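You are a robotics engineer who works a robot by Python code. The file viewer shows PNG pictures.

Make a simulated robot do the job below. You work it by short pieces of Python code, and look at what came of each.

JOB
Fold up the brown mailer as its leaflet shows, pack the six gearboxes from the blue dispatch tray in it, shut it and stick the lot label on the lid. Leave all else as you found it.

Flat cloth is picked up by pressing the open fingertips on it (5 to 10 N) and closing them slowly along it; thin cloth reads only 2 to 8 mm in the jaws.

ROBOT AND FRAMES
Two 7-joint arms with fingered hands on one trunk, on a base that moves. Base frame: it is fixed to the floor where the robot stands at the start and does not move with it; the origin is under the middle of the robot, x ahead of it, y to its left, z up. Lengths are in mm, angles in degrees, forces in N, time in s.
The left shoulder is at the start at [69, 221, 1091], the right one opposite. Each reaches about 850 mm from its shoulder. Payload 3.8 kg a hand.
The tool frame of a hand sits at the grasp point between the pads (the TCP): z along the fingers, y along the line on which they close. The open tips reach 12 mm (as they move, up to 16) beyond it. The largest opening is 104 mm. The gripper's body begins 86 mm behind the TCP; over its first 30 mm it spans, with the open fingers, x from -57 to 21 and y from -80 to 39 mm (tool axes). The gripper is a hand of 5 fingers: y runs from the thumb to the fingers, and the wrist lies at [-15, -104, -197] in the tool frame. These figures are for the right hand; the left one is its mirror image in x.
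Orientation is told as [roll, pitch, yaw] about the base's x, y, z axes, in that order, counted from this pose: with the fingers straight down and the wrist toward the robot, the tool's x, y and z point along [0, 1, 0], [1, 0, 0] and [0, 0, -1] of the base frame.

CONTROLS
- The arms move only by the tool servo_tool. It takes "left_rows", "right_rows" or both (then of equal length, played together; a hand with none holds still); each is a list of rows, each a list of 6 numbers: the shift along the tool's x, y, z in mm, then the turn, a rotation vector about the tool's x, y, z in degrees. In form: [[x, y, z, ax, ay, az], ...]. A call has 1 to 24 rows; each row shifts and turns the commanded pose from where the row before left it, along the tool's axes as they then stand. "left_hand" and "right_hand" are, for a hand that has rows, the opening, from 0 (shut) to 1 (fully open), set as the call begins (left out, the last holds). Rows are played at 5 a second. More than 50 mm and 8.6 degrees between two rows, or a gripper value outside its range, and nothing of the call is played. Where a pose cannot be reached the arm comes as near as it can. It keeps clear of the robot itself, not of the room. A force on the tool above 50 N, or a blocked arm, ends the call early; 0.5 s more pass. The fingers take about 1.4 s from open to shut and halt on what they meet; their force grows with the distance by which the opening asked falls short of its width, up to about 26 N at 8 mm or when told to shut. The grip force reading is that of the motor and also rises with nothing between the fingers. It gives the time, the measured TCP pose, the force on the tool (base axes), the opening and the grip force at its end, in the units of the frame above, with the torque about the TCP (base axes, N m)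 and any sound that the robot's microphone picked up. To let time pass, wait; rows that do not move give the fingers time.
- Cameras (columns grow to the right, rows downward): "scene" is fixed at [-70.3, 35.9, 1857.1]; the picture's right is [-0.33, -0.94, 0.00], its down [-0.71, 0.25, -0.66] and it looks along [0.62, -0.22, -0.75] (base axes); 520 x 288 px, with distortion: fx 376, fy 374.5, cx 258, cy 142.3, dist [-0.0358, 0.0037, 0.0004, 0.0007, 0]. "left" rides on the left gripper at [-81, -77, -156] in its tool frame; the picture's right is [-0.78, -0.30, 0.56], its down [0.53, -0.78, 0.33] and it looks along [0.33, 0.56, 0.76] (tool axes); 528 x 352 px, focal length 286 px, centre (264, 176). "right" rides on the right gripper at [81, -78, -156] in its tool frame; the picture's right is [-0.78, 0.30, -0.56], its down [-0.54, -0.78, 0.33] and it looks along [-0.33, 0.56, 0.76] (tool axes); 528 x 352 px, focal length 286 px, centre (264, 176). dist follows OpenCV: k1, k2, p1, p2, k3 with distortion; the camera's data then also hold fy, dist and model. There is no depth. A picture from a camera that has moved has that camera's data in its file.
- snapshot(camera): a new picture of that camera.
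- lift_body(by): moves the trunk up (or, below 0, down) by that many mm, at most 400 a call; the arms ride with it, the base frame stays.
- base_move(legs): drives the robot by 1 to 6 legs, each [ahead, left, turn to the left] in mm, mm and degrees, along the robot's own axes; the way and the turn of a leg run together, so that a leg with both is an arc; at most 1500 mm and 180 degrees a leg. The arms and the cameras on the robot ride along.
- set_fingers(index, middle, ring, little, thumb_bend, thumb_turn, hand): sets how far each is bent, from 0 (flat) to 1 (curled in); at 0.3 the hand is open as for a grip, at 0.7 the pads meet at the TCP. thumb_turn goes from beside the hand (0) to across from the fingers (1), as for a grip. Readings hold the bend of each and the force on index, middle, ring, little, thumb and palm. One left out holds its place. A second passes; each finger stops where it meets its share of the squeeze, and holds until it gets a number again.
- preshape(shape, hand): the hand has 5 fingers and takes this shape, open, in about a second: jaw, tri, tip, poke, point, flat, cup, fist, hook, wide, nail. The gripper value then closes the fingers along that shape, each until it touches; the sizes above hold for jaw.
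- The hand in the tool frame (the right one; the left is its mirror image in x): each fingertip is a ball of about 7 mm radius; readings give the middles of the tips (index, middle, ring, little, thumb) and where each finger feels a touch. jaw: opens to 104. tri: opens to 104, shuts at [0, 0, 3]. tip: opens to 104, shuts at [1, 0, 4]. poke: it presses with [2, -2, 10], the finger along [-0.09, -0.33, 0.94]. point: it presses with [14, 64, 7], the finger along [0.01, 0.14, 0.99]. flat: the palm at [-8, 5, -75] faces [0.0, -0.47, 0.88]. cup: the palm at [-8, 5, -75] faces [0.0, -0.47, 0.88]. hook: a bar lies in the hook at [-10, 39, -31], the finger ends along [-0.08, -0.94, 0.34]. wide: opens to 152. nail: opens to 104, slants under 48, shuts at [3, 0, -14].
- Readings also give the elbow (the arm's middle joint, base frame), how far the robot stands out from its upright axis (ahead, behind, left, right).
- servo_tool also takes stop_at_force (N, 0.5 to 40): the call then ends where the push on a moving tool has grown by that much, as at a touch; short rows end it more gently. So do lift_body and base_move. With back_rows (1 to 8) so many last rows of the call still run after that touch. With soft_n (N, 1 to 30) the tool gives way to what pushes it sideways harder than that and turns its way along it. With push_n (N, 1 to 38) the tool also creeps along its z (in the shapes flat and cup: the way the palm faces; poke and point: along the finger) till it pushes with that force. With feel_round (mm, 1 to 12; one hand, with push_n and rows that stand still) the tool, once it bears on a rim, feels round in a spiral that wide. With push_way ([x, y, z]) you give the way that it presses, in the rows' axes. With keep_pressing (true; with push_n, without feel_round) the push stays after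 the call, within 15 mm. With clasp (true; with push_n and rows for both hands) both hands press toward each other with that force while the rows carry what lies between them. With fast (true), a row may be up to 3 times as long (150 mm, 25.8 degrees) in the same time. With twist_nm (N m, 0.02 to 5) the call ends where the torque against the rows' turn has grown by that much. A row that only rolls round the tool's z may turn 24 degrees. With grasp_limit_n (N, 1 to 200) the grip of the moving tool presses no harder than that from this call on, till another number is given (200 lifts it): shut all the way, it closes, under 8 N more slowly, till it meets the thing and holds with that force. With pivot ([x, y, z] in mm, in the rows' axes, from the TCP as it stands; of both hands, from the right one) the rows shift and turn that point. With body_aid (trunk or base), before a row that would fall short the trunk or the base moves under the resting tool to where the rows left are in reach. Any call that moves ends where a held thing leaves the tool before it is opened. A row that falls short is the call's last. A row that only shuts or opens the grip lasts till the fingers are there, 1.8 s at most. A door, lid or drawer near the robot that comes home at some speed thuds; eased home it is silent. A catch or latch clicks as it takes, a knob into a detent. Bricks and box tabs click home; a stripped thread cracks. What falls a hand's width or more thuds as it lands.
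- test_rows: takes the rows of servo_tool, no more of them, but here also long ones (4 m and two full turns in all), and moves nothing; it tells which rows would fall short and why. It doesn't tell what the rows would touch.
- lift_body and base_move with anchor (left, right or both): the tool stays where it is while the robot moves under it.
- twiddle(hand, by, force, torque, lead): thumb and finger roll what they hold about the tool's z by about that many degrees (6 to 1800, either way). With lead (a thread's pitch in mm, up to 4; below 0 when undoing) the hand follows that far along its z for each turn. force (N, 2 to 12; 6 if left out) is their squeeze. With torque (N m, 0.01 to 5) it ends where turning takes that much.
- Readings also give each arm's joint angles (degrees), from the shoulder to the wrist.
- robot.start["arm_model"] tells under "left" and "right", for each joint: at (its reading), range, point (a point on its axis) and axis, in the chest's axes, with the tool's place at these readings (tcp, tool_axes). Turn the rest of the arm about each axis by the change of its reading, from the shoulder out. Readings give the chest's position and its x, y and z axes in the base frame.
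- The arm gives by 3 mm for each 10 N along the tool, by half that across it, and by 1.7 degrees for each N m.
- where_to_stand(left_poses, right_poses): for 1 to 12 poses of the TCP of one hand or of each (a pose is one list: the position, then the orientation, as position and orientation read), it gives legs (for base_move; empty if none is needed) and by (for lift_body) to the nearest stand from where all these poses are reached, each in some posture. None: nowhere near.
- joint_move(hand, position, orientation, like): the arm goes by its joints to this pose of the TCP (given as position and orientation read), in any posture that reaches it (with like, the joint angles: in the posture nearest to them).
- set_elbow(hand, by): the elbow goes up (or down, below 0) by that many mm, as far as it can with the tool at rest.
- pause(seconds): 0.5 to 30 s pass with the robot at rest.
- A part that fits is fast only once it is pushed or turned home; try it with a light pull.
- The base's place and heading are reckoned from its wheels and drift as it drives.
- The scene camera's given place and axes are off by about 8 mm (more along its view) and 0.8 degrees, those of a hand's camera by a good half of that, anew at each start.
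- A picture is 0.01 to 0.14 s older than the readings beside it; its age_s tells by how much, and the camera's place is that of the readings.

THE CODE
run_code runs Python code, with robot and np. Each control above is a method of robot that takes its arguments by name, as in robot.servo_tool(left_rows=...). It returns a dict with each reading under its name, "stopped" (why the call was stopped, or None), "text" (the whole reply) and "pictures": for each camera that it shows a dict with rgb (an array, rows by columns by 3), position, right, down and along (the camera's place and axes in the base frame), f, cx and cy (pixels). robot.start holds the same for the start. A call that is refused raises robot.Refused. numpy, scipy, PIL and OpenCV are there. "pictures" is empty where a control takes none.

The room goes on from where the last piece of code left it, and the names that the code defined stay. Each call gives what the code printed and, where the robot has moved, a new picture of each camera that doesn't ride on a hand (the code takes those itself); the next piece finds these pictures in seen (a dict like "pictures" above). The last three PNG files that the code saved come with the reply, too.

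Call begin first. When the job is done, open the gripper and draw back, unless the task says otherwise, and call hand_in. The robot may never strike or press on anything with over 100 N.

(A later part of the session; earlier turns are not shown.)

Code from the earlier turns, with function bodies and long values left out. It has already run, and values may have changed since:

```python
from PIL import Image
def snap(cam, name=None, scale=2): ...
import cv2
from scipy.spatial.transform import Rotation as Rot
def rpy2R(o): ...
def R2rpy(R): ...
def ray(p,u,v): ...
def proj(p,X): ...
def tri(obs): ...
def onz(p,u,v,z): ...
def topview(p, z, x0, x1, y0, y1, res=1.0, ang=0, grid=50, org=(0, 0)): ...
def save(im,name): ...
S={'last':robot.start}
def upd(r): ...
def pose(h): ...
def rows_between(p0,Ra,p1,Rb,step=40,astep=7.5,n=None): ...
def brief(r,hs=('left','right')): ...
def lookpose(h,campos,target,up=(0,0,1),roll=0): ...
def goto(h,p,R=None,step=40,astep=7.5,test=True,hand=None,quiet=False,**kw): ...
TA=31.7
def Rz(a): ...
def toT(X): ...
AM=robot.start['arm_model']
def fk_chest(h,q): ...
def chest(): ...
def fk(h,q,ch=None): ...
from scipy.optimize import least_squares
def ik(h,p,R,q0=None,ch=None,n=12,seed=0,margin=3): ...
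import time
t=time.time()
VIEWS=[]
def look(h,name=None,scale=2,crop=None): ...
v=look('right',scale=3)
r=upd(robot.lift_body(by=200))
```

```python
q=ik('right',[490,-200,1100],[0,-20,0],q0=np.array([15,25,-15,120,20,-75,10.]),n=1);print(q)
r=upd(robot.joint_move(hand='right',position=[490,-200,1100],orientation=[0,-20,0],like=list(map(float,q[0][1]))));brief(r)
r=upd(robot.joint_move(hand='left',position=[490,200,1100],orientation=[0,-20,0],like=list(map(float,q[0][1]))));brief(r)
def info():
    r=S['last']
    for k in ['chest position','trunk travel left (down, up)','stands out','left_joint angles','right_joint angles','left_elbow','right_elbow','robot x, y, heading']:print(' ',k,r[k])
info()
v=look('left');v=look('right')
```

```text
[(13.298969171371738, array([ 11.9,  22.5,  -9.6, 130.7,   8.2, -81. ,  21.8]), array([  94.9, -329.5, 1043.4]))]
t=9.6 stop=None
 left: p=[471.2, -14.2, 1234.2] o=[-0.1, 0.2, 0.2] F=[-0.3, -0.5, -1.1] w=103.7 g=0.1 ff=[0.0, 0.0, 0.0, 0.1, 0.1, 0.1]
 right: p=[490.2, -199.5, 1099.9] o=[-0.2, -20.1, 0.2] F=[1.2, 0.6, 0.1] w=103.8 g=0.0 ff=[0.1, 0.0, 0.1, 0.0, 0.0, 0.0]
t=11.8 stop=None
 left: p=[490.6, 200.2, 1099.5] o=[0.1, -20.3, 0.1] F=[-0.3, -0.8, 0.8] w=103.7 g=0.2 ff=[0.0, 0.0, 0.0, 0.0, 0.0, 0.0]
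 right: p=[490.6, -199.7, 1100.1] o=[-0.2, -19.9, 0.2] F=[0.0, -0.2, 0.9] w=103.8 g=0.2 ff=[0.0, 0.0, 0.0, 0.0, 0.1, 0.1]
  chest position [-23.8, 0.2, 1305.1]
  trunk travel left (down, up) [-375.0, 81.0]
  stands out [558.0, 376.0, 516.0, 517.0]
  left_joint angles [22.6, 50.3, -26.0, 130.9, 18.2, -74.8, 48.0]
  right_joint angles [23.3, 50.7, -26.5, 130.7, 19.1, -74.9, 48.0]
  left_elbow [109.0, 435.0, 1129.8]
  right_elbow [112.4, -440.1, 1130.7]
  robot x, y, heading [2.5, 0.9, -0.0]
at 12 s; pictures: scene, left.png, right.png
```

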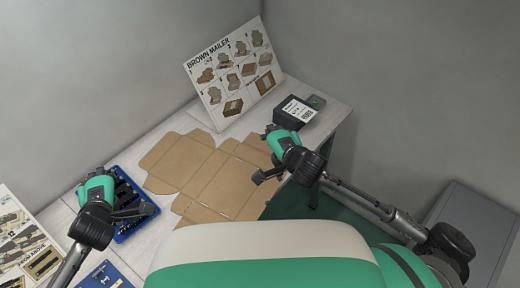

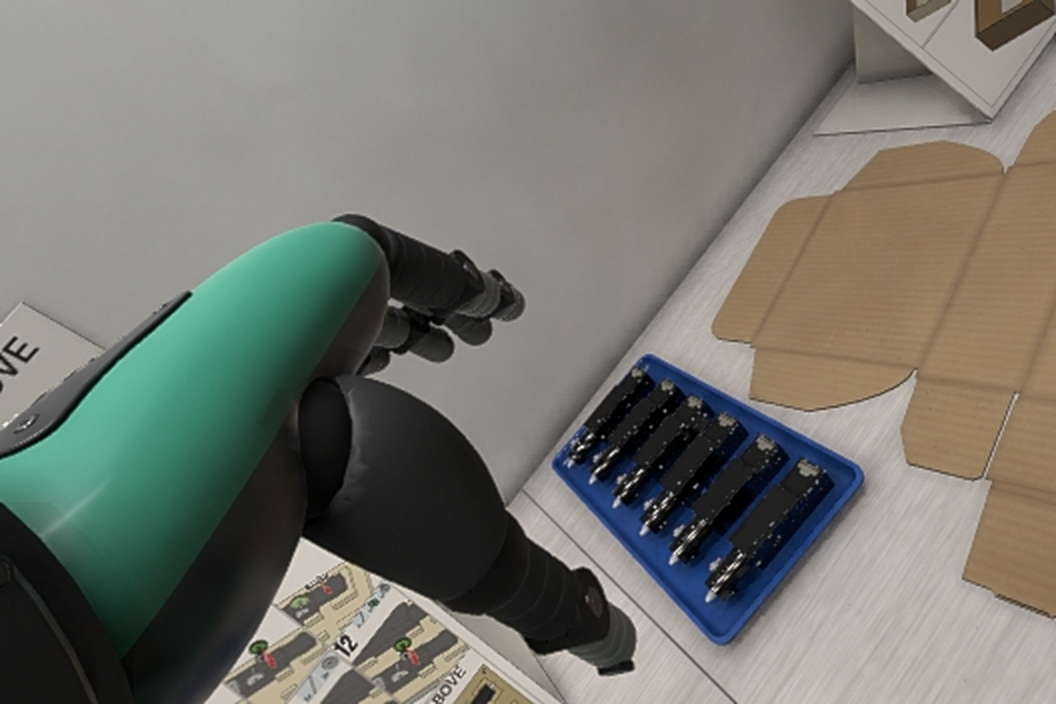

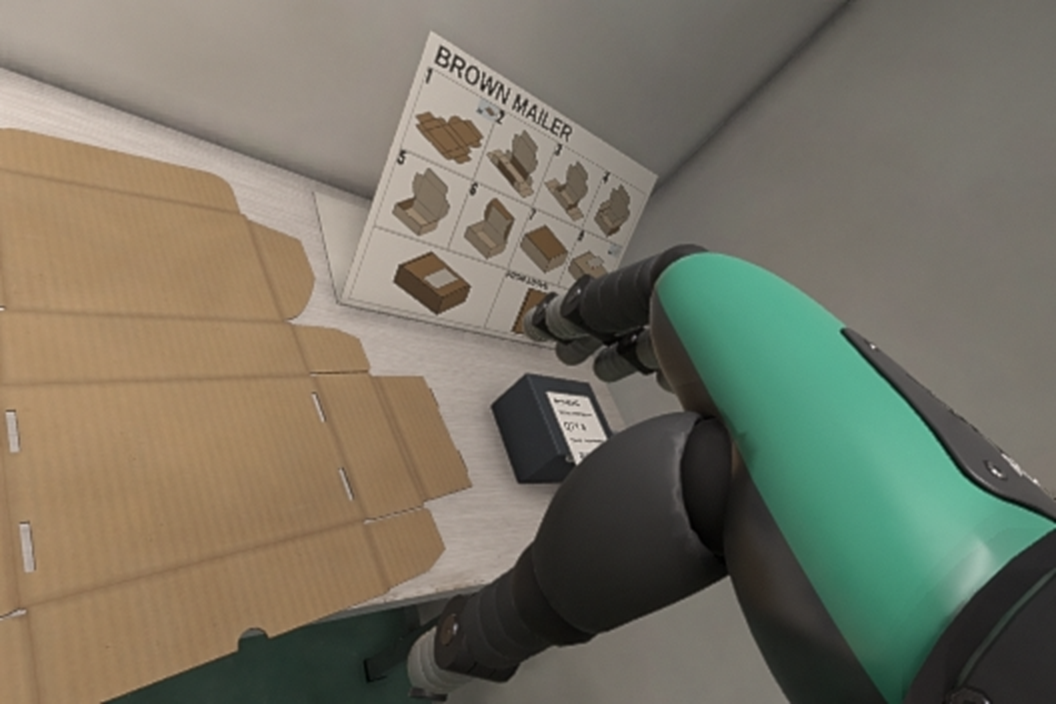

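```python
r=upd(robot.base_move(legs=[[0,0,31.7]]));brief(r);info()
v=look('left');v=look('right');s=look('scene',scale=2);print(s['position'],s['along'])
```

```text
t=13.6 stop=None
 left: p=[303.8, 433.9, 1100.3] o=[-0.1, -20.2, 33.2] F=[-0.2, 0.2, 0.3] w=103.7 g=0.1 ff=[0.0, 0.0, 0.0, 0.0, 0.0, 0.1]
 right: p=[520.1, 98.1, 1100.4] o=[-0.1, -19.7, 33.0] F=[-0.5, 0.6, 0.9] w=103.8 g=0.0 ff=[0.0, 0.1, 0.0, 0.1, 0.0, 0.1]
  chest position [-20.0, -12.7, 1304.0]
  trunk travel left (down, up) [-374.0, 82.0]
  stands out [558.0, 385.0, 516.0, 516.0]
  left_joint angles [22.6, 50.3, -26.0, 130.9, 18.3, -74.8, 48.1]
  right_joint angles [23.4, 50.6, -26.6, 130.7, 19.0, -75.0, 48.0]
  left_elbow [-140.1, 429.6, 1130.3]
  right_elbow [331.8, -305.1, 1133.3]
  robot x, y, heading [3.0, 1.5, 32.6]
[ -70.3   35.9 1857.1] [ 0.6 -0.2 -0.8]
at 14 s; pictures: scene, left.png, right.png, scene.png
```

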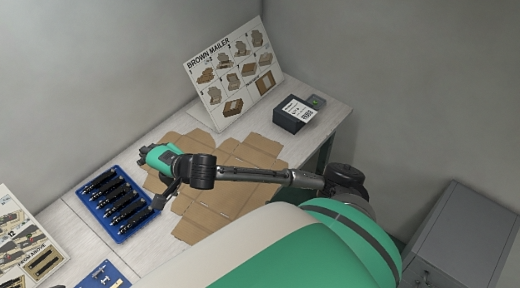

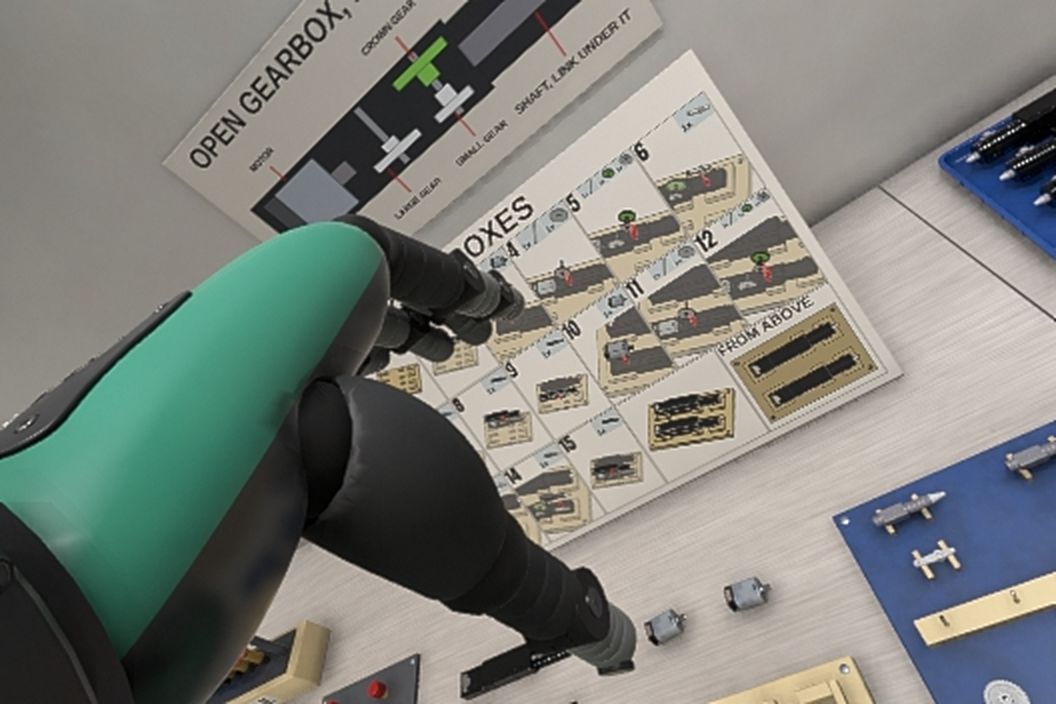

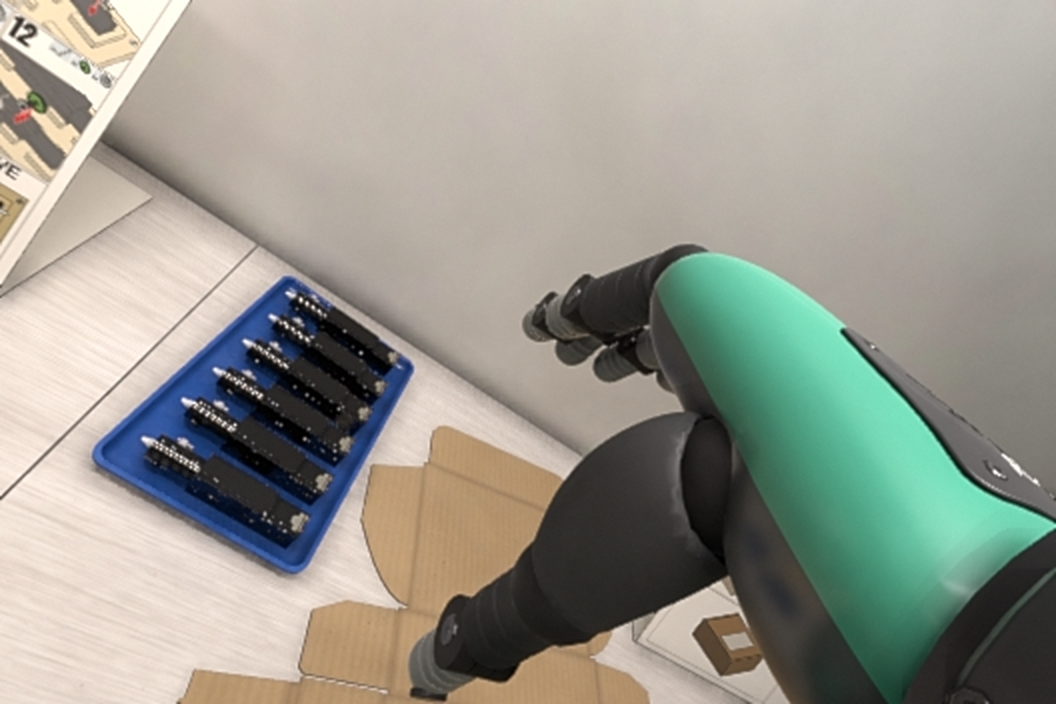

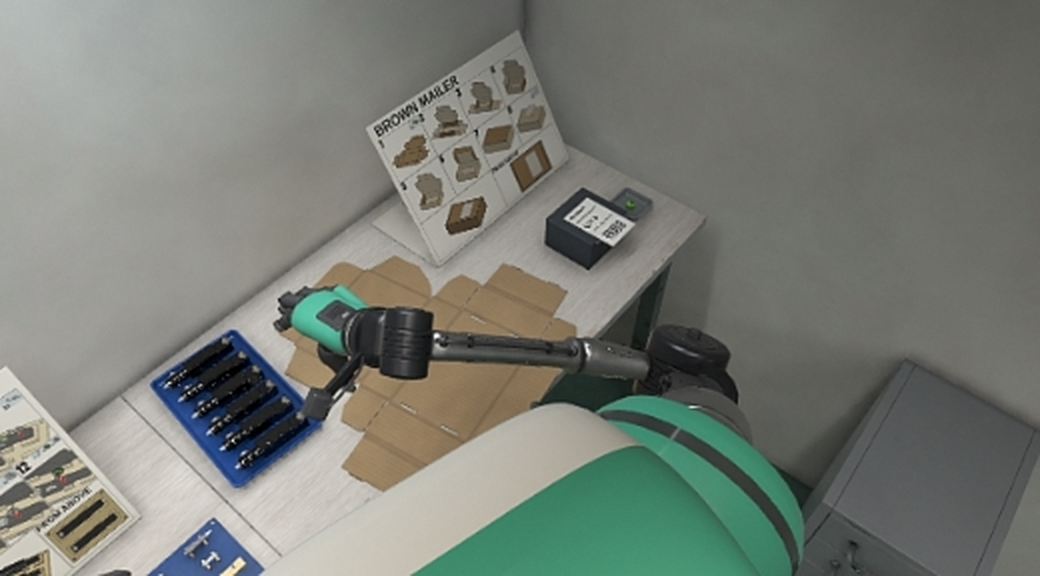

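```python
r=upd(robot.base_move(legs=[[0,-220,0]]));brief(r);info();print(toT([r['robot x, y, heading'][0],r['robot x, y, heading'][1],0]))
v=look('left');v=look('right');s=look('scene',scale=2)
```

```text
t=15.9 stop=None
 left: p=[422.5, 253.0, 1100.9] o=[0.0, -20.2, 33.2] F=[0.4, 0.0, 0.1] w=103.7 g=0.1 ff=[0.0, 0.0, 0.1, 0.1, 0.0, 0.0]
 right: p=[639.9, -82.6, 1100.0] o=[-0.2, -19.9, 33.1] F=[0.4, 0.4, 1.0] w=103.8 g=0.1 ff=[0.0, 0.0, 0.0, 0.0, 0.1, 0.1]
  chest position [98.3, -194.1, 1303.7]
  trunk travel left (down, up) [-374.0, 82.0]
  stands out [558.0, 385.0, 514.0, 518.0]
  left_joint angles [22.7, 50.2, -26.0, 130.9, 18.3, -74.9, 48.0]
  right_joint angles [23.3, 50.7, -26.5, 130.7, 19.0, -74.9, 48.0]
  left_elbow [-24.9, 247.7, 1129.9]
  right_elbow [452.1, -487.5, 1133.1]
  robot x, y, heading [122.8, -179.6, 32.8]
[  10.1 -217.3    0. ]
at 16 s; pictures: scene, left.png, right.png, scene.png
```

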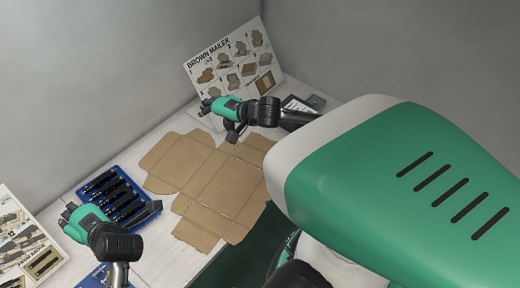

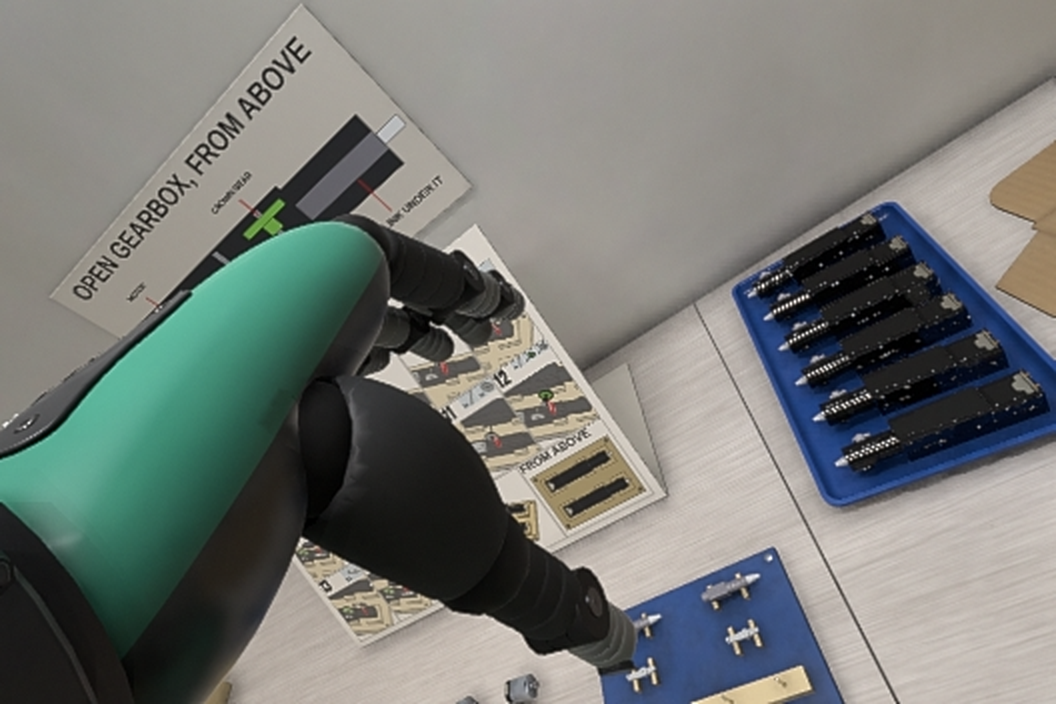

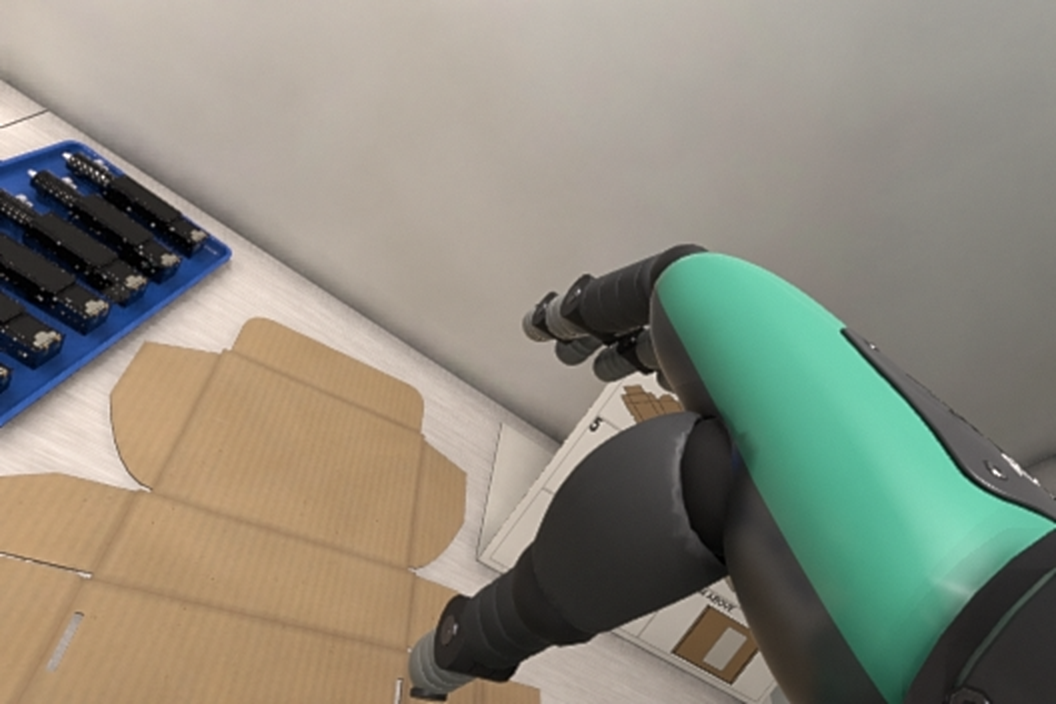

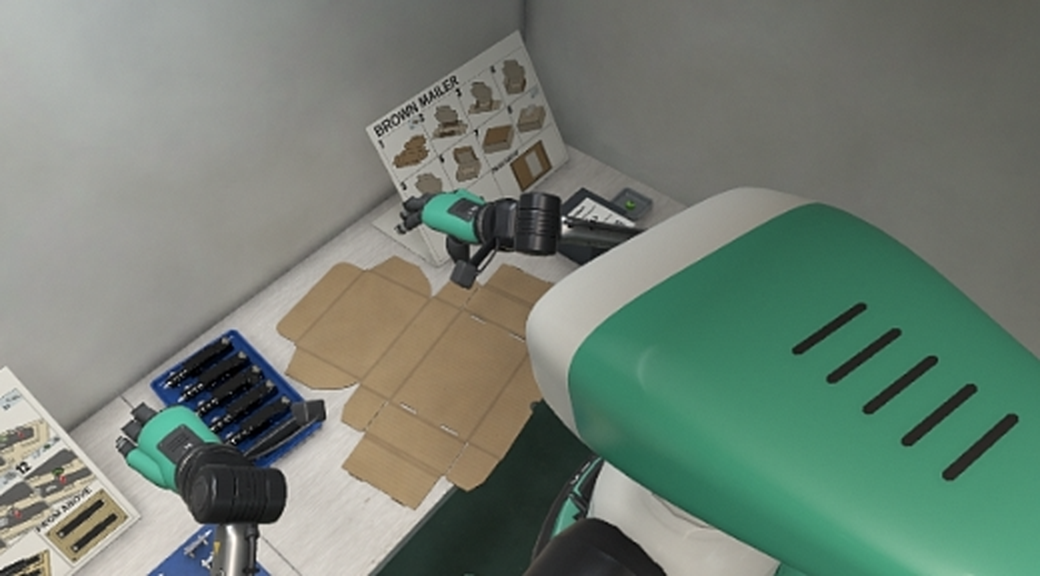

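```python
RT=Rz(TA)  # T -> base
def pose(h):
    r=S['last'];return RT.T@np.array(r[h+'_position'],float),RT.T@rpy2R(r[h+'_orientation'])
def chest():
    r=S['last'];return RT.T@np.array(r['chest position'],float),RT.T@np.array(r['chest axes'],float).T
def force(h): return RT.T@np.array(S['last'][h+'_force'],float)
def tips(h):
    p,R=pose(h);return p+np.array(S['last'][h+'_fingertips'])@R.T
def brief(r=None,hs=('left','right')):
    r=r or S['last']
    s=f"t={r.get('time_s')} stop={r.get('stopped')}"
    for k in r:
        if 'sound' in k or 'heard' in k: s+=f' {k}={r[k]}'
    for h in hs:
        p,R=pose(h)
        s+=f"\n {h}: p={p} o={R2rpy(R)} F={force(h)} w={r[h+'_width']} g={r[h+'_gripper_force']} ff={r[h+'_finger forces']} q={np.round(r[h+'_joint angles']).astype(int)}"
    print(s)
def picT(p):
    p=dict(p)
    for k in('position','right','down','along'):p[k]=RT.T@np.array(p[k],float)
    return p
def look(h,name=None,scale=2,crop=None,keep=True):
    r=robot.snapshot(camera=h)
    p=picT(r['pictures'][h]);p['cam']=h
    if h!='scene': p['tcp'],p['R']=pose(h)
    p['base']=list(S['last']['robot x, y, heading'])
    VIEWS.append(p);p['id']=len(VIEWS)-1
    if name is not False:
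        im=Image.fromarray(np.asarray(p['rgb']).astype(np.uint8))
        if crop: im=im.crop(crop)
        im.resize((int(im.width*scale),int(im.height*scale)),Image.LANCZOS).save(name or f'{h}.png')
        print('view',p['id'],h)
    return p
def asR(R):
    R=np.array(R,float);return rpy2R(R) if R.shape==(3,) else R
def jmove(h,p,R,like=None):
    a=dict(hand=h,position=[float(x) for x in RT@np.array(p,float)],orientation=[float(x) for x in R2rpy(RT@asR(R))])
    if like is not None:a['like']=[float(x) for x in like]
    r=upd(robot.joint_move(**a));brief(r,(h,));return r
def basepos():
    b=S['last']['robot x, y, heading'];p=RT.T@np.array([b[0],b[1],0]);return np.array([p[0],p[1],b[2]-TA])
VIEWS=[]
print(basepos());brief()
r=goto('right',[440,-560,1000],[0,15,70])
v=look('right')
```

```text
[  10.1 -217.3    1.1]
t=15.9 stop=None
 left: p=[ 492.4   -6.8 1100.9] o=[ -0.  -20.2   1.5] F=[ 0.3 -0.2  0.1] w=103.7 g=0.1 ff=[0.0, 0.0, 0.1, 0.1, 0.0, 0.0] q=[ 23  50 -26 131  18 -75  48]
 right: p=[ 501.  -406.5 1100. ] o=[ -0.2 -19.9   1.4] F=[0.6 0.1 1. ] w=103.8 g=0.1 ff=[0.0, 0.0, 0.0, 0.0, 0.1, 0.1] q=[ 23  51 -26 131  19 -75  48]
t=18.6 stop=None
 right: p=[ 438.8 -558.5  998.7] o=[ 0.1 14.8 70. ] F=[ 0.5 -1.1 -0.3] w=103.8 g=0.1 ff=[0.0, 0.0, 0.0, 0.0, 0.1, 0.1] q=[ 30  66 -29  98  87 -81 -51]
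view 0 right
at 19 s; pictures: scene, right.png
```

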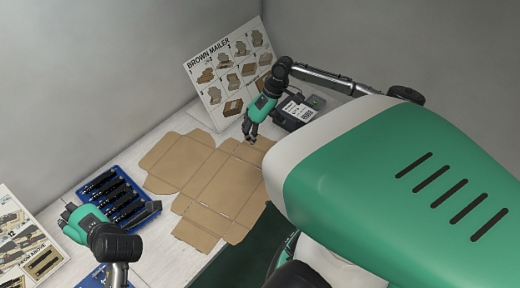

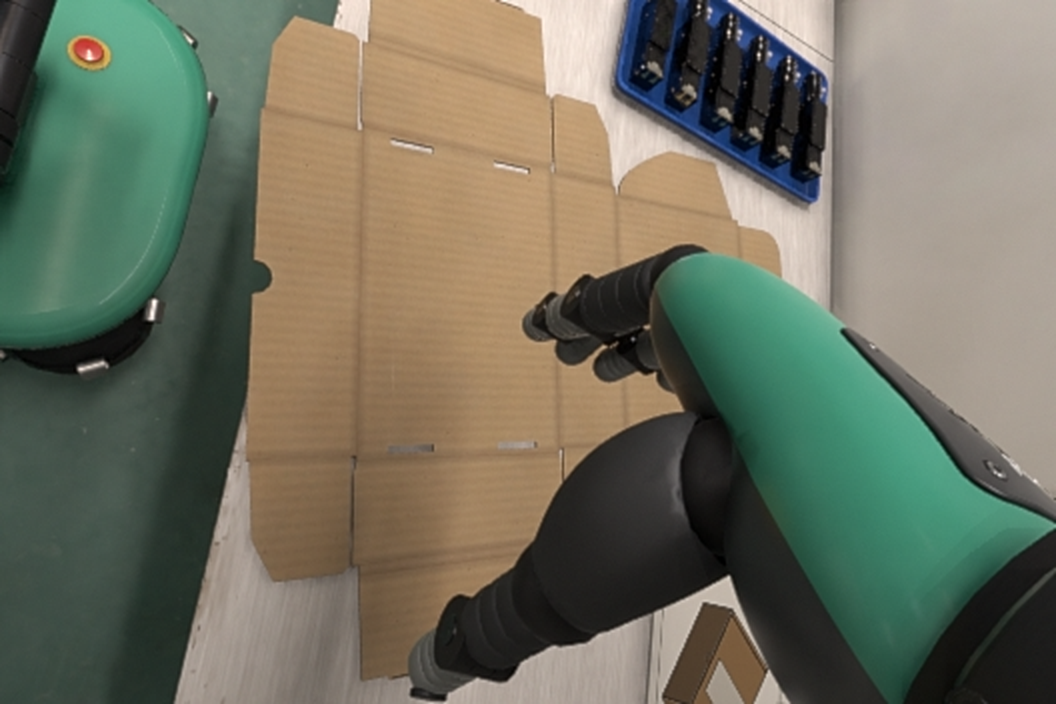

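```python
for z in (50,150,250):
    print(z,[onz(v,u/2,w/2,z) for u,w in [(90,377),(162,312),(216,103),(0,358),(150,310),(205,150)]])
save(topview(v,800,250,950,-850,-50,res=0.8,grid=50),'a.png')
```

```text
50 [array([ 144.6, -505. ,   50. ]), array([ 214.1, -379.4,   50. ]), array([206.9,  17.2,  50. ]), array([  31.4, -498.6,   50. ]), array([ 196.9, -380.4,   50. ]), array([210.2, -77. ,  50. ])]
150 [array([ 163. , -510.3,  150. ]), array([ 226.2, -396. ,  150. ]), array([219.7, -34.8, 150. ]), array([  59.9, -504.5,  150. ]), array([ 210.6, -396.8,  150. ]), array([ 222.8, -120.5,  150. ])]
250 [array([ 181.4, -515.6,  250. ]), array([ 238.4, -412.5,  250. ]), array([232.5, -86.7, 250. ]), array([  88.4, -510.4,  250. ]), array([ 224.3, -413.2,  250. ]), array([ 235.3, -164.1,  250. ])]
at 19 s; pictures: a.png
```

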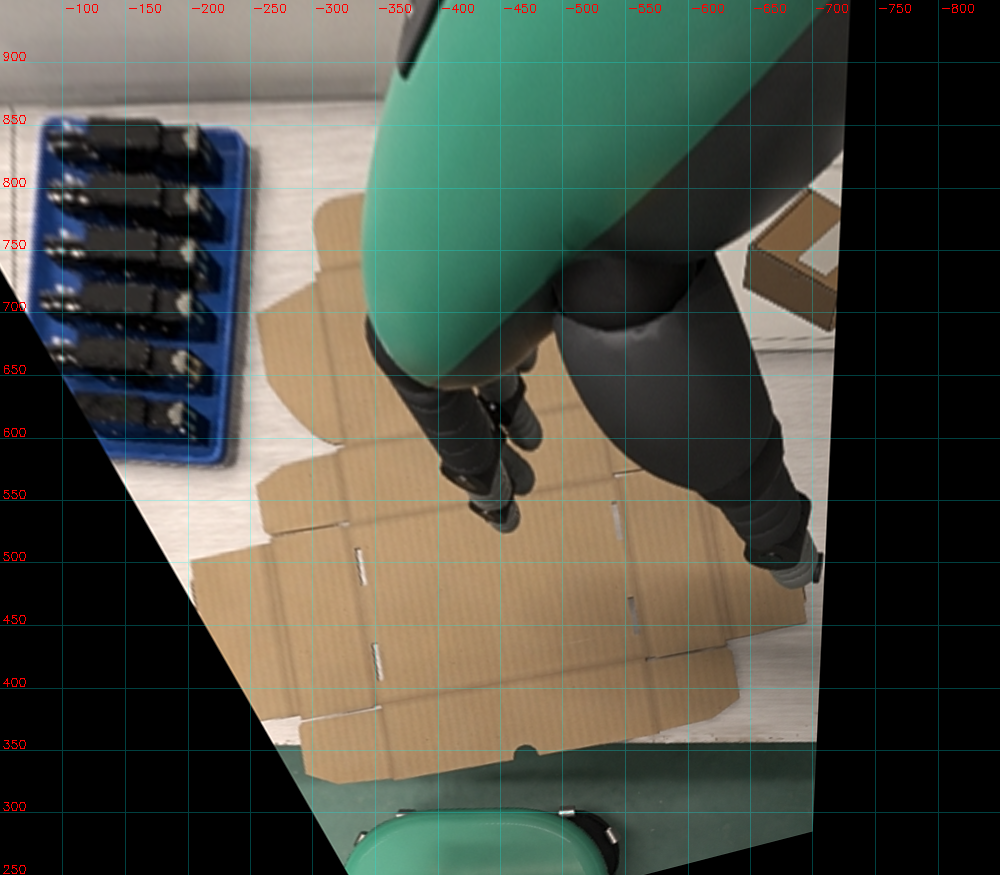

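```python
r=upd(robot.base_move(legs=[[0,-115,-1.0]]));brief(r);print(basepos())
v=look('right');s=look('scene')
```

```text
t=20.6 stop=None
 left: p=[ 498.  -126.2 1099.1] o=[  0.  -20.2   0.5] F=[0.8 0.2 0.4] w=103.7 g=0.0 ff=[0.0, 0.1, 0.0, 0.0, 0.0, 0.0] q=[ 23  50 -26 131  18 -75  48]
 right: p=[ 434.5 -678.7  999.5] o=[ 0.2 14.9 68.8] F=[-0.3 -0.2 -0.3] w=103.8 g=0.0 ff=[0.0, 0.0, 0.1, 0.0, 0.1, 0.1] q=[ 30  66 -29  98  87 -81 -51]
[   6.7 -327.6    0.2]
view 1 right
view 2 scene
at 21 s; pictures: scene, right.png, scene.png
```

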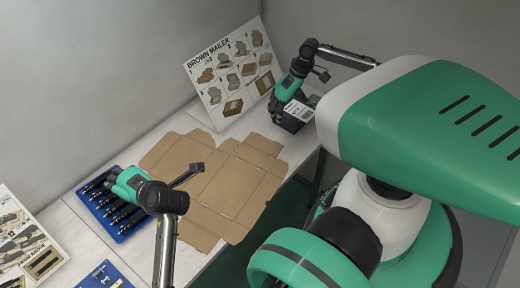

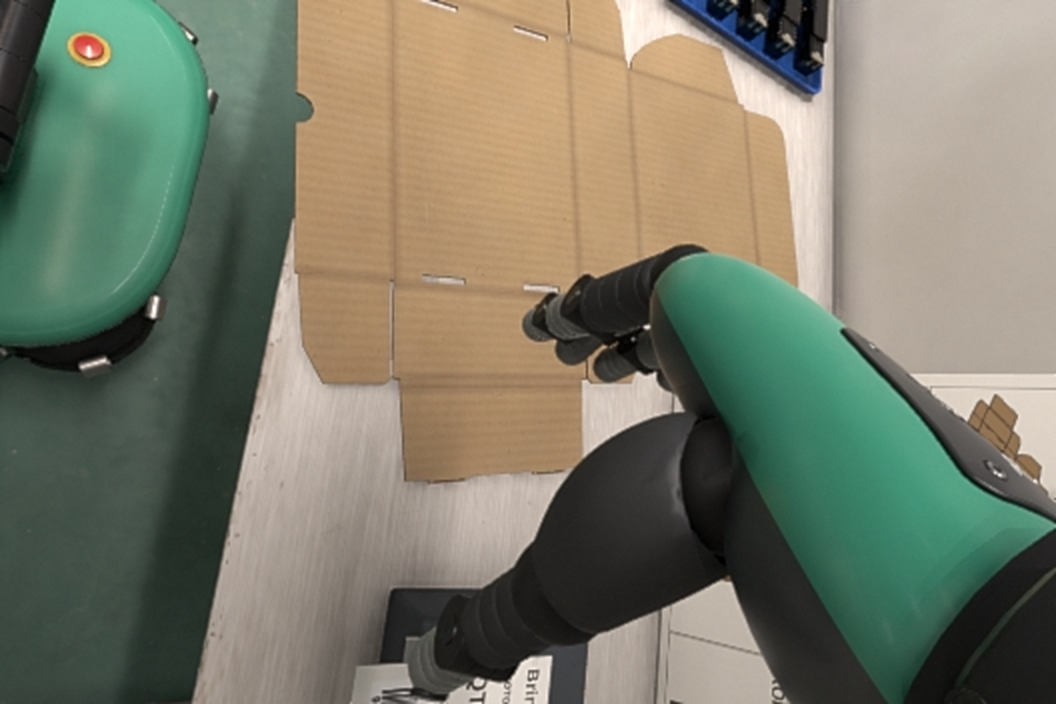

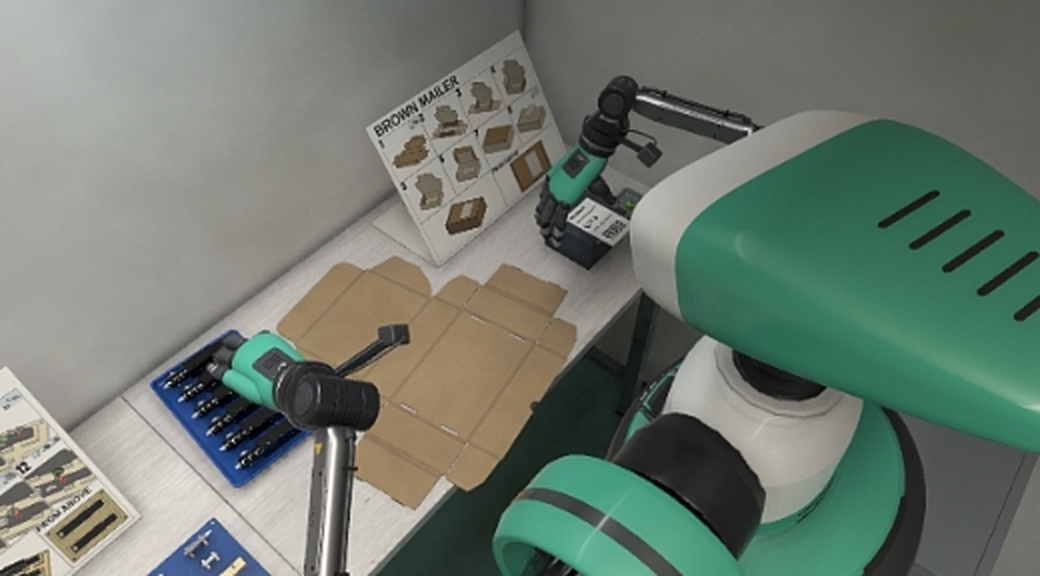

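```python
def shape(h,s):
    r=upd(robot.preshape(shape=s,hand=h));return r
shape('right','fist')
r=goto('right',[480,-700,1080],[5,-15,25])
r=goto('right',[620,-790,1040],[10,-28,5])
v=look('right','a.png',scale=3)
```

```text
t=24.3 stop=None
 right: p=[ 479.8 -700.8 1078.3] o=[  5.1 -14.8  25.4] F=[0.5 0.  0. ] w=0.0 g=0.0 ff=[0.1, 0.0, 0.0, 0.1, 0.0, 0.1] q=[  8 100 -24 107 129 -23 -36]
t=26.0 stop=None
 right: p=[ 617.5 -789.3 1040.3] o=[ 10.3 -28.2   4.4] F=[ 0.5 -0.8  0.4] w=0.0 g=0.0 ff=[0.0, 0.0, 0.1, 0.0, 0.0, 0.0] q=[ 26  60 -20  72  98 -30 -30]
view 3 right
at 26 s; pictures: scene, a.png
```

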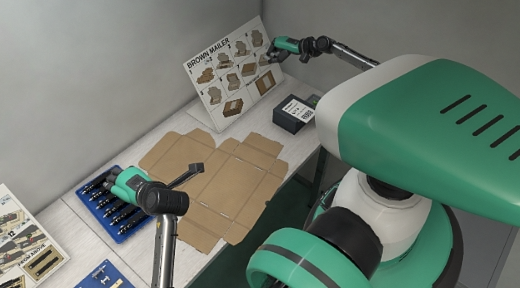

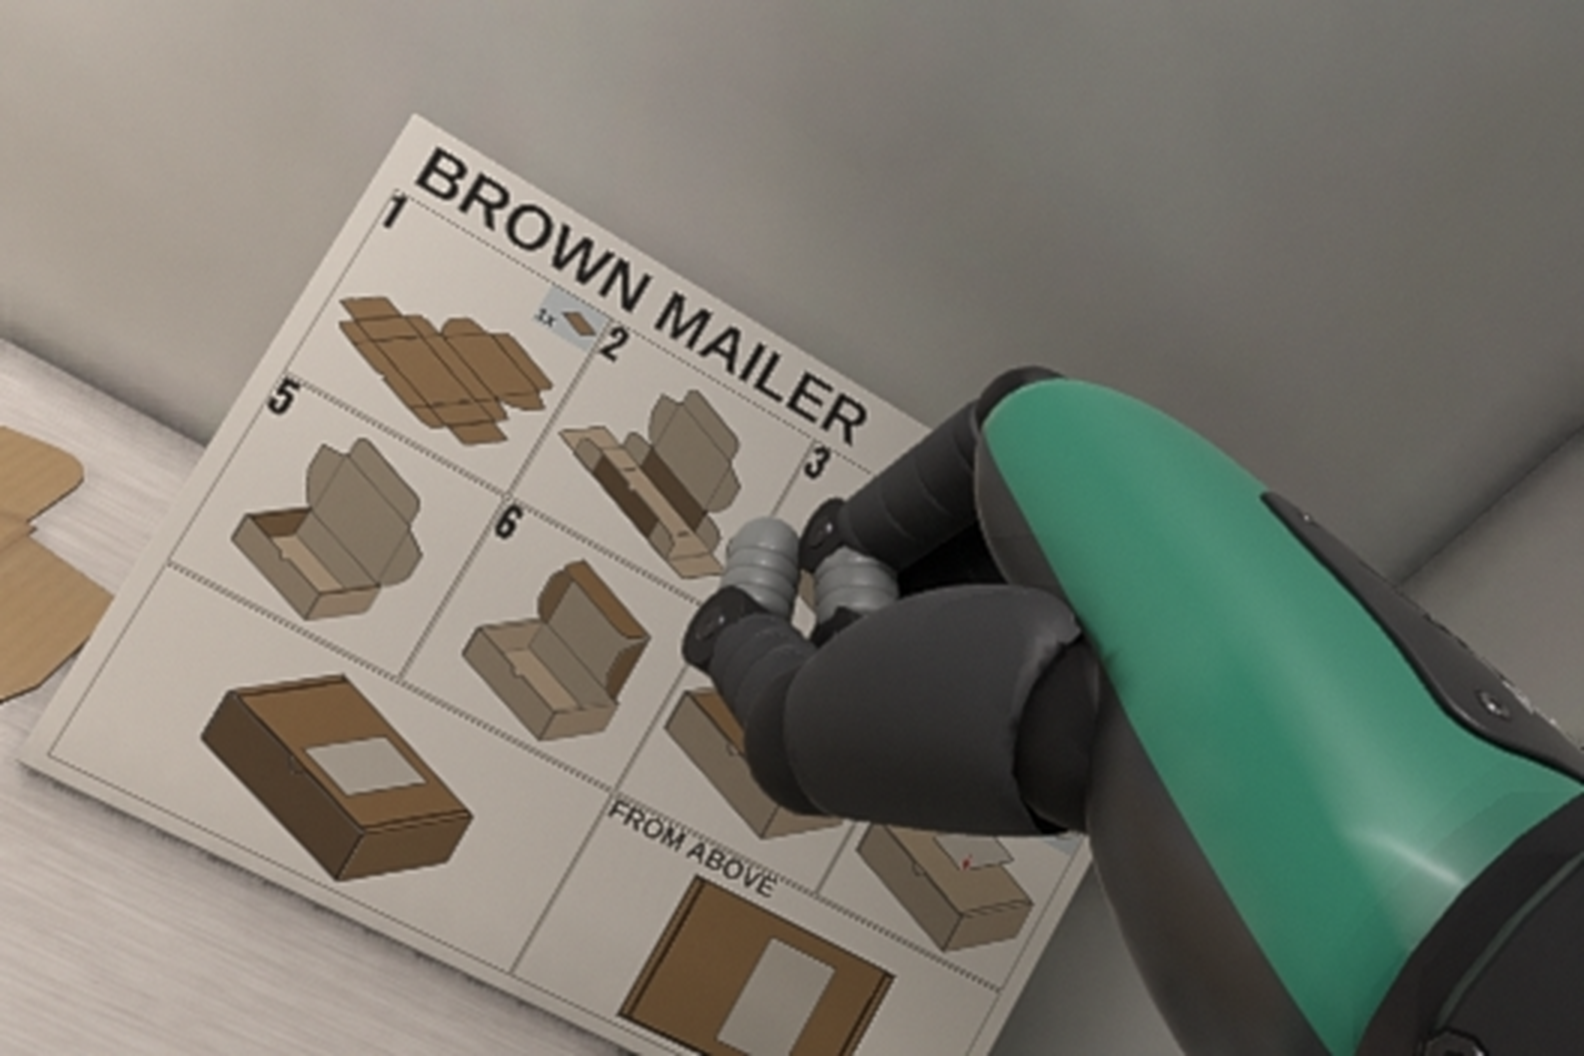

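```python
r=goto('right',[590,-900,1010],[15,-25,0])
shape('right','wide')
v=look('right','a.png',scale=3)
```

```text
t=27.3 stop=None
 right: p=[ 591.4 -901.  1011.4] o=[ 14.7 -25.1   0.5] F=[ 0.5  0.8 -0.2] w=0.0 g=0.1 ff=[0.0, 0.0, 0.0, 0.1, 0.0, 0.0] q=[ 35  54 -12  43 108 -48 -55]
view 4 right
at 28 s; pictures: scene, a.png
```

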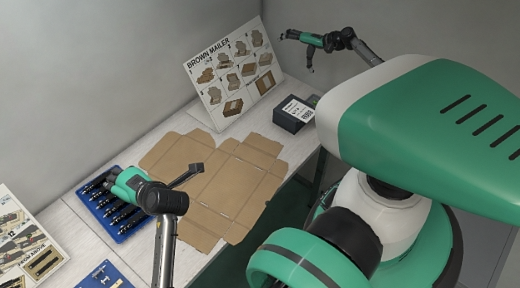

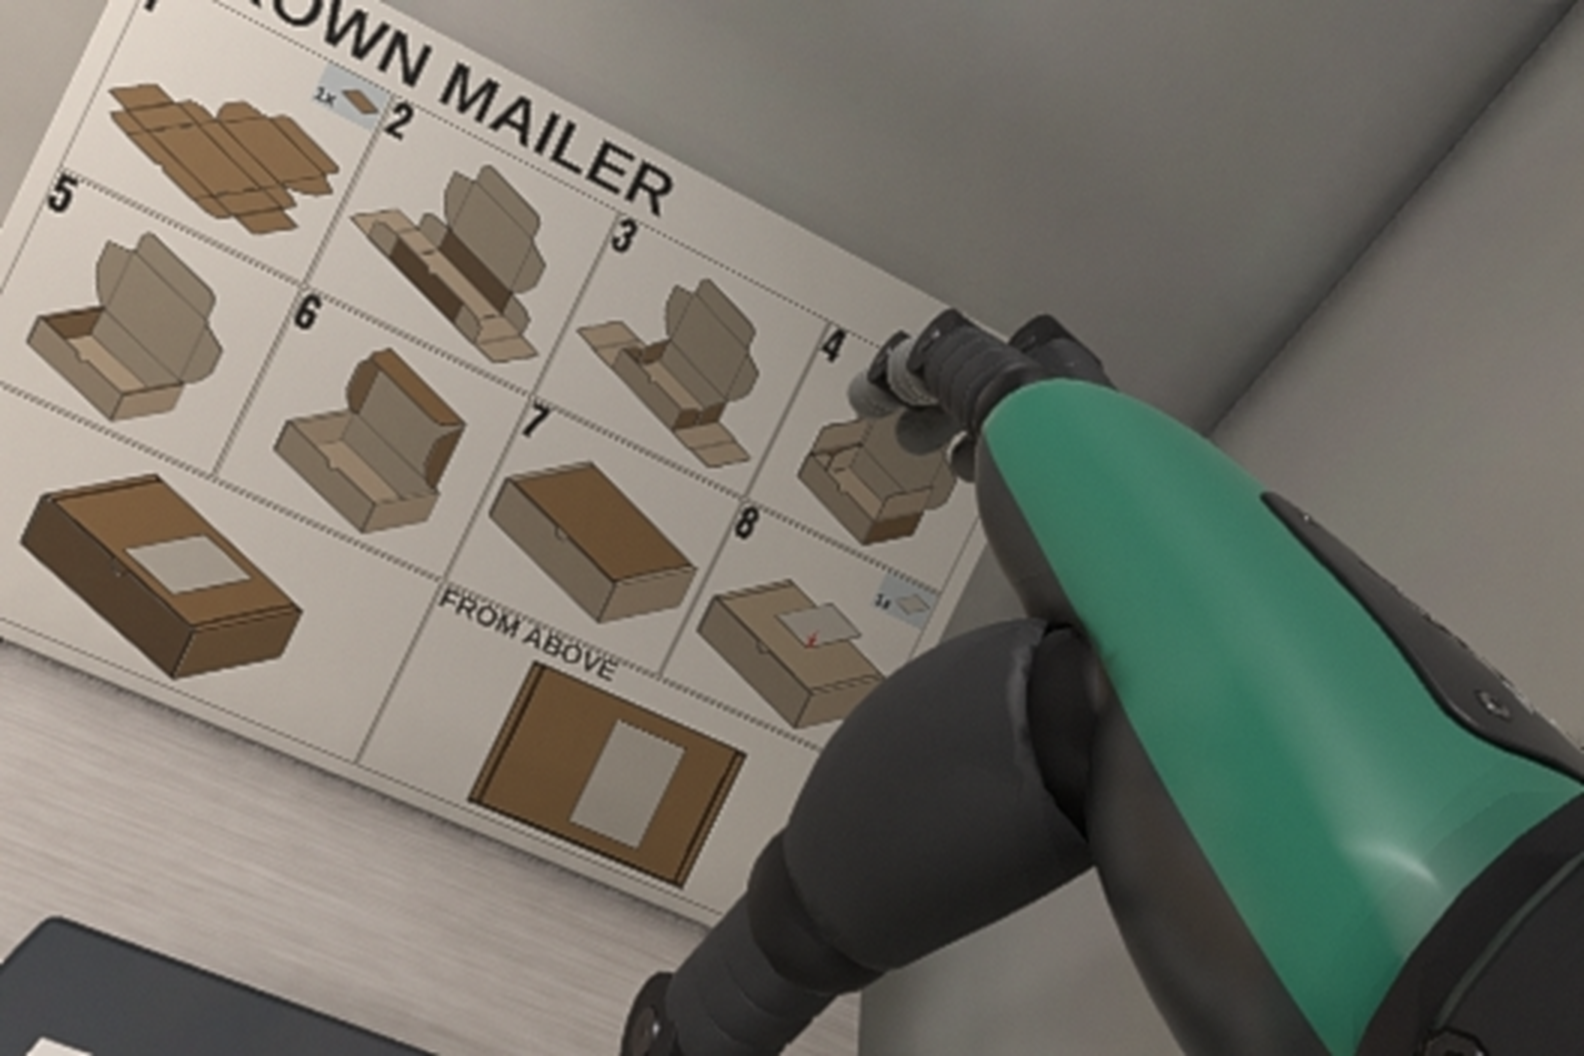

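```python
LEAF=VIEWS[4]
r=goto('right',[480,-700,1050],[0,-5,30],quiet=True)
CALV=[1]
for p,o in [([500,-620,1000],[0,10,50]),([480,-540,960],[0,5,80]),([540,-560,980],[0,0,10]),([560,-600,930],[10,0,20]),([520,-480,1000],[0,0,-20]),([420,-640,930],[15,-10,40]),([600,-560,1000],[0,15,35])]:
    r=goto('right',p,o)
    if r is not None: CALV.append(look('right',False)['id'])
r=goto('right',[450,-700,1020],[0,-5,20])
shape('left','wide')
for p,o in [([500,-260,1000],[0,10,-50]),([480,-330,960],[0,5,-80]),([540,-300,980],[0,0,-10]),([560,-260,930],[-10,0,-20]),([520,-370,1000],[0,0,20]),([420,-230,930],[-15,-10,-40]),([600,-300,1000],[0,15,-35])]:
    r=goto('left',p,o)
    if r is not None: CALV.append(look('left',False)['id'])
def sheet(ids,name,cols=3,scale=1):
    ims=[np.asarray(VIEWS[i]['rgb']).astype(np.uint8) for i in ids]
    H=max(i.shape[0] for i in ims);W=max(i.shape[1] for i in ims)
    out=np.zeros((H*((len(ims)+cols-1)//cols),W*cols,3),np.uint8)
    for k,im in enumerate(ims):
        im=im.copy();cv2.putText(im,str(ids[k]),(5,20),0,0.6,(255,255,0),2);out[(k//cols)*H:(k//cols)*H+im.shape[0],(k%cols)*W:(k%cols)*W+im.shape[1]]=im
    if scale!=1: out=cv2.resize(out,None,fx=scale,fy=scale,interpolation=cv2.INTER_CUBIC)
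    save(out,name)
print(CALV);sheet(CALV[:8],'a.png');sheet(CALV[8:],'b.png')
```

```text
t=31.7 stop=None
 right: p=[ 500.7 -620.1 1000.7] o=[ 0.4  9.5 50.4] F=[ 0.7 -0.2 -0.7] w=151.4 g=0.0 ff=[0.0, 0.1, 0.0, 0.0, 0.0, 0.0] q=[ 38  55 -34  92  76 -75 -30]
t=33.0 stop=None
 right: p=[ 480.1 -537.9  961.1] o=[ 0.   5.3 79.6] F=[-0.1 -0.9 -0.1] w=151.4 g=0.0 ff=[0.0, 0.0, 0.1, 0.0, 0.0, 0.0] q=[ 38  46 -38  90  82 -78 -55]
t=35.5 stop=None
 right: p=[ 540.1 -561.6  978.7] o=[ 0.  -0.2 10.2] F=[-0.1 -0.7  0.1] w=151.4 g=0.0 ff=[0.0, 0.0, 0.0, 0.0, 0.1, 0.0] q=[ 31  46 -34 102  40 -67  24]
t=36.5 stop=None
 right: p=[ 558.9 -598.1  929.9] o=[10.2  0.4 20.2] F=[-0.2  0.8 -0.1] w=151.4 g=0.0 ff=[0.0, 0.0, 0.0, 0.0, 0.0, 0.1] q=[ 32  46 -31  82  65 -56  -5]
t=38.3 stop=None
 right: p=[ 521.4 -479.2  999.9] o=[ -0.   -0.1 -20.3] F=[ 0.3  0.3 -0.2] w=151.4 g=0.1 ff=[0.0, 0.0, 0.0, 0.0, 0.1, 0.1] q=[ 36  30 -42 107  13 -94  61]
t=40.6 stop=None
 right: p=[ 421.2 -642.9  930.9] o=[ 14.7 -10.   40.1] F=[-0.3 -0.4 -0.1] w=151.4 g=0.2 ff=[0.0, 0.0, 0.1, 0.0, 0.1, 0.0] q=[ -1  72 -19  97 116 -43 -50]
t=42.4 stop=None
 right: p=[ 598.5 -559.9 1000. ] o=[ 0.3 15.1 35.2] F=[-0.   0.4  0.3] w=151.4 g=0.0 ff=[0.0, 0.0, 0.1, 0.0, 0.0, 0.1] q=[ 59  34 -48  66  63 -77 -15]
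t=44.2 stop=None
 right: p=[ 453.7 -699.  1018.9] o=[-0.1 -5.2 19.7] F=[ 0.8  0.2 -0.4] w=151.4 g=0.1 ff=[0.0, 0.0, 0.0, 0.1, 0.0, 0.1] q=[ 17  96 -36 114  83 -28   5]
t=47.3 stop=None
 left: p=[ 499.9 -260.2  998.9] o=[ -0.1  10.  -49.9] F=[-0.3  0.2 -0.2] w=152.0 g=0.2 ff=[0.0, 0.1, 0.0, 0.0, 0.1, 0.0] q=[ 47  28 -47  95  54 -80  -4]
t=48.8 stop=None
 left: p=[ 480.6 -328.2  961.6] o=[  0.3   5.1 -79.9] F=[-0.   0.9 -0.2] w=152.0 g=0.1 ff=[0.0, 0.0, 0.0, 0.0, 0.0, 0.0] q=[ 47  21 -52  86  65 -75 -35]
t=51.2 stop=None
 left: p=[ 540.3 -300.2  979. ] o=[-0.3  0.1 -9.8] F=[-0.6 -0.4  0.6] w=152.0 g=0.1 ff=[0.0, 0.0, 0.0, 0.0, 0.1, 0.1] q=[ 41  18 -48  94  19 -78  38]
t=52.1 stop=None
 left: p=[ 559.9 -260.   928.9] o=[ -9.9   0.1 -20.4] F=[-0.   0.5 -0.3] w=152.0 g=0.1 ff=[0.1, 0.1, 0.1, 0.1, 0.0, 0.0] q=[ 37  24 -42  85  39 -61  18]
t=53.8 stop=None
 left: p=[ 520.8 -370.5 1001.9] o=[ 0.1  0.  20.4] F=[-0.9  0.5  0. ] w=152.0 g=0.0 ff=[0.0, 0.0, 0.0, 0.0, 0.0, 0.0] q=[  44   -1  -53   85   -2 -100   68]
t=56.1 stop=None
 left: p=[ 421.  -230.5  928. ] o=[-14.9  -9.8 -40.4] F=[-1.  -0.2 -0.1] w=152.0 g=0.1 ff=[0.0, 0.1, 0.1, 0.1, 0.0, 0.0] q=[ 22  54 -45 112  67 -39   0]
t=57.9 stop=None
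 left: p=[ 598.3 -300.8 1002.1] o=[ -0.   15.  -34.9] F=[-0.1 -0.6  0.7] w=152.0 g=0.0 ff=[0.1, 0.1, 0.0, 0.0, 0.0, 0.0] q=[ 65  10 -57  58  52 -76   3]
[1, 5, 6, 7, 8, 9, 10, 11, 12, 13, 14, 15, 16, 17, 18]
at 58 s; pictures: scene, a.png, b.png
```

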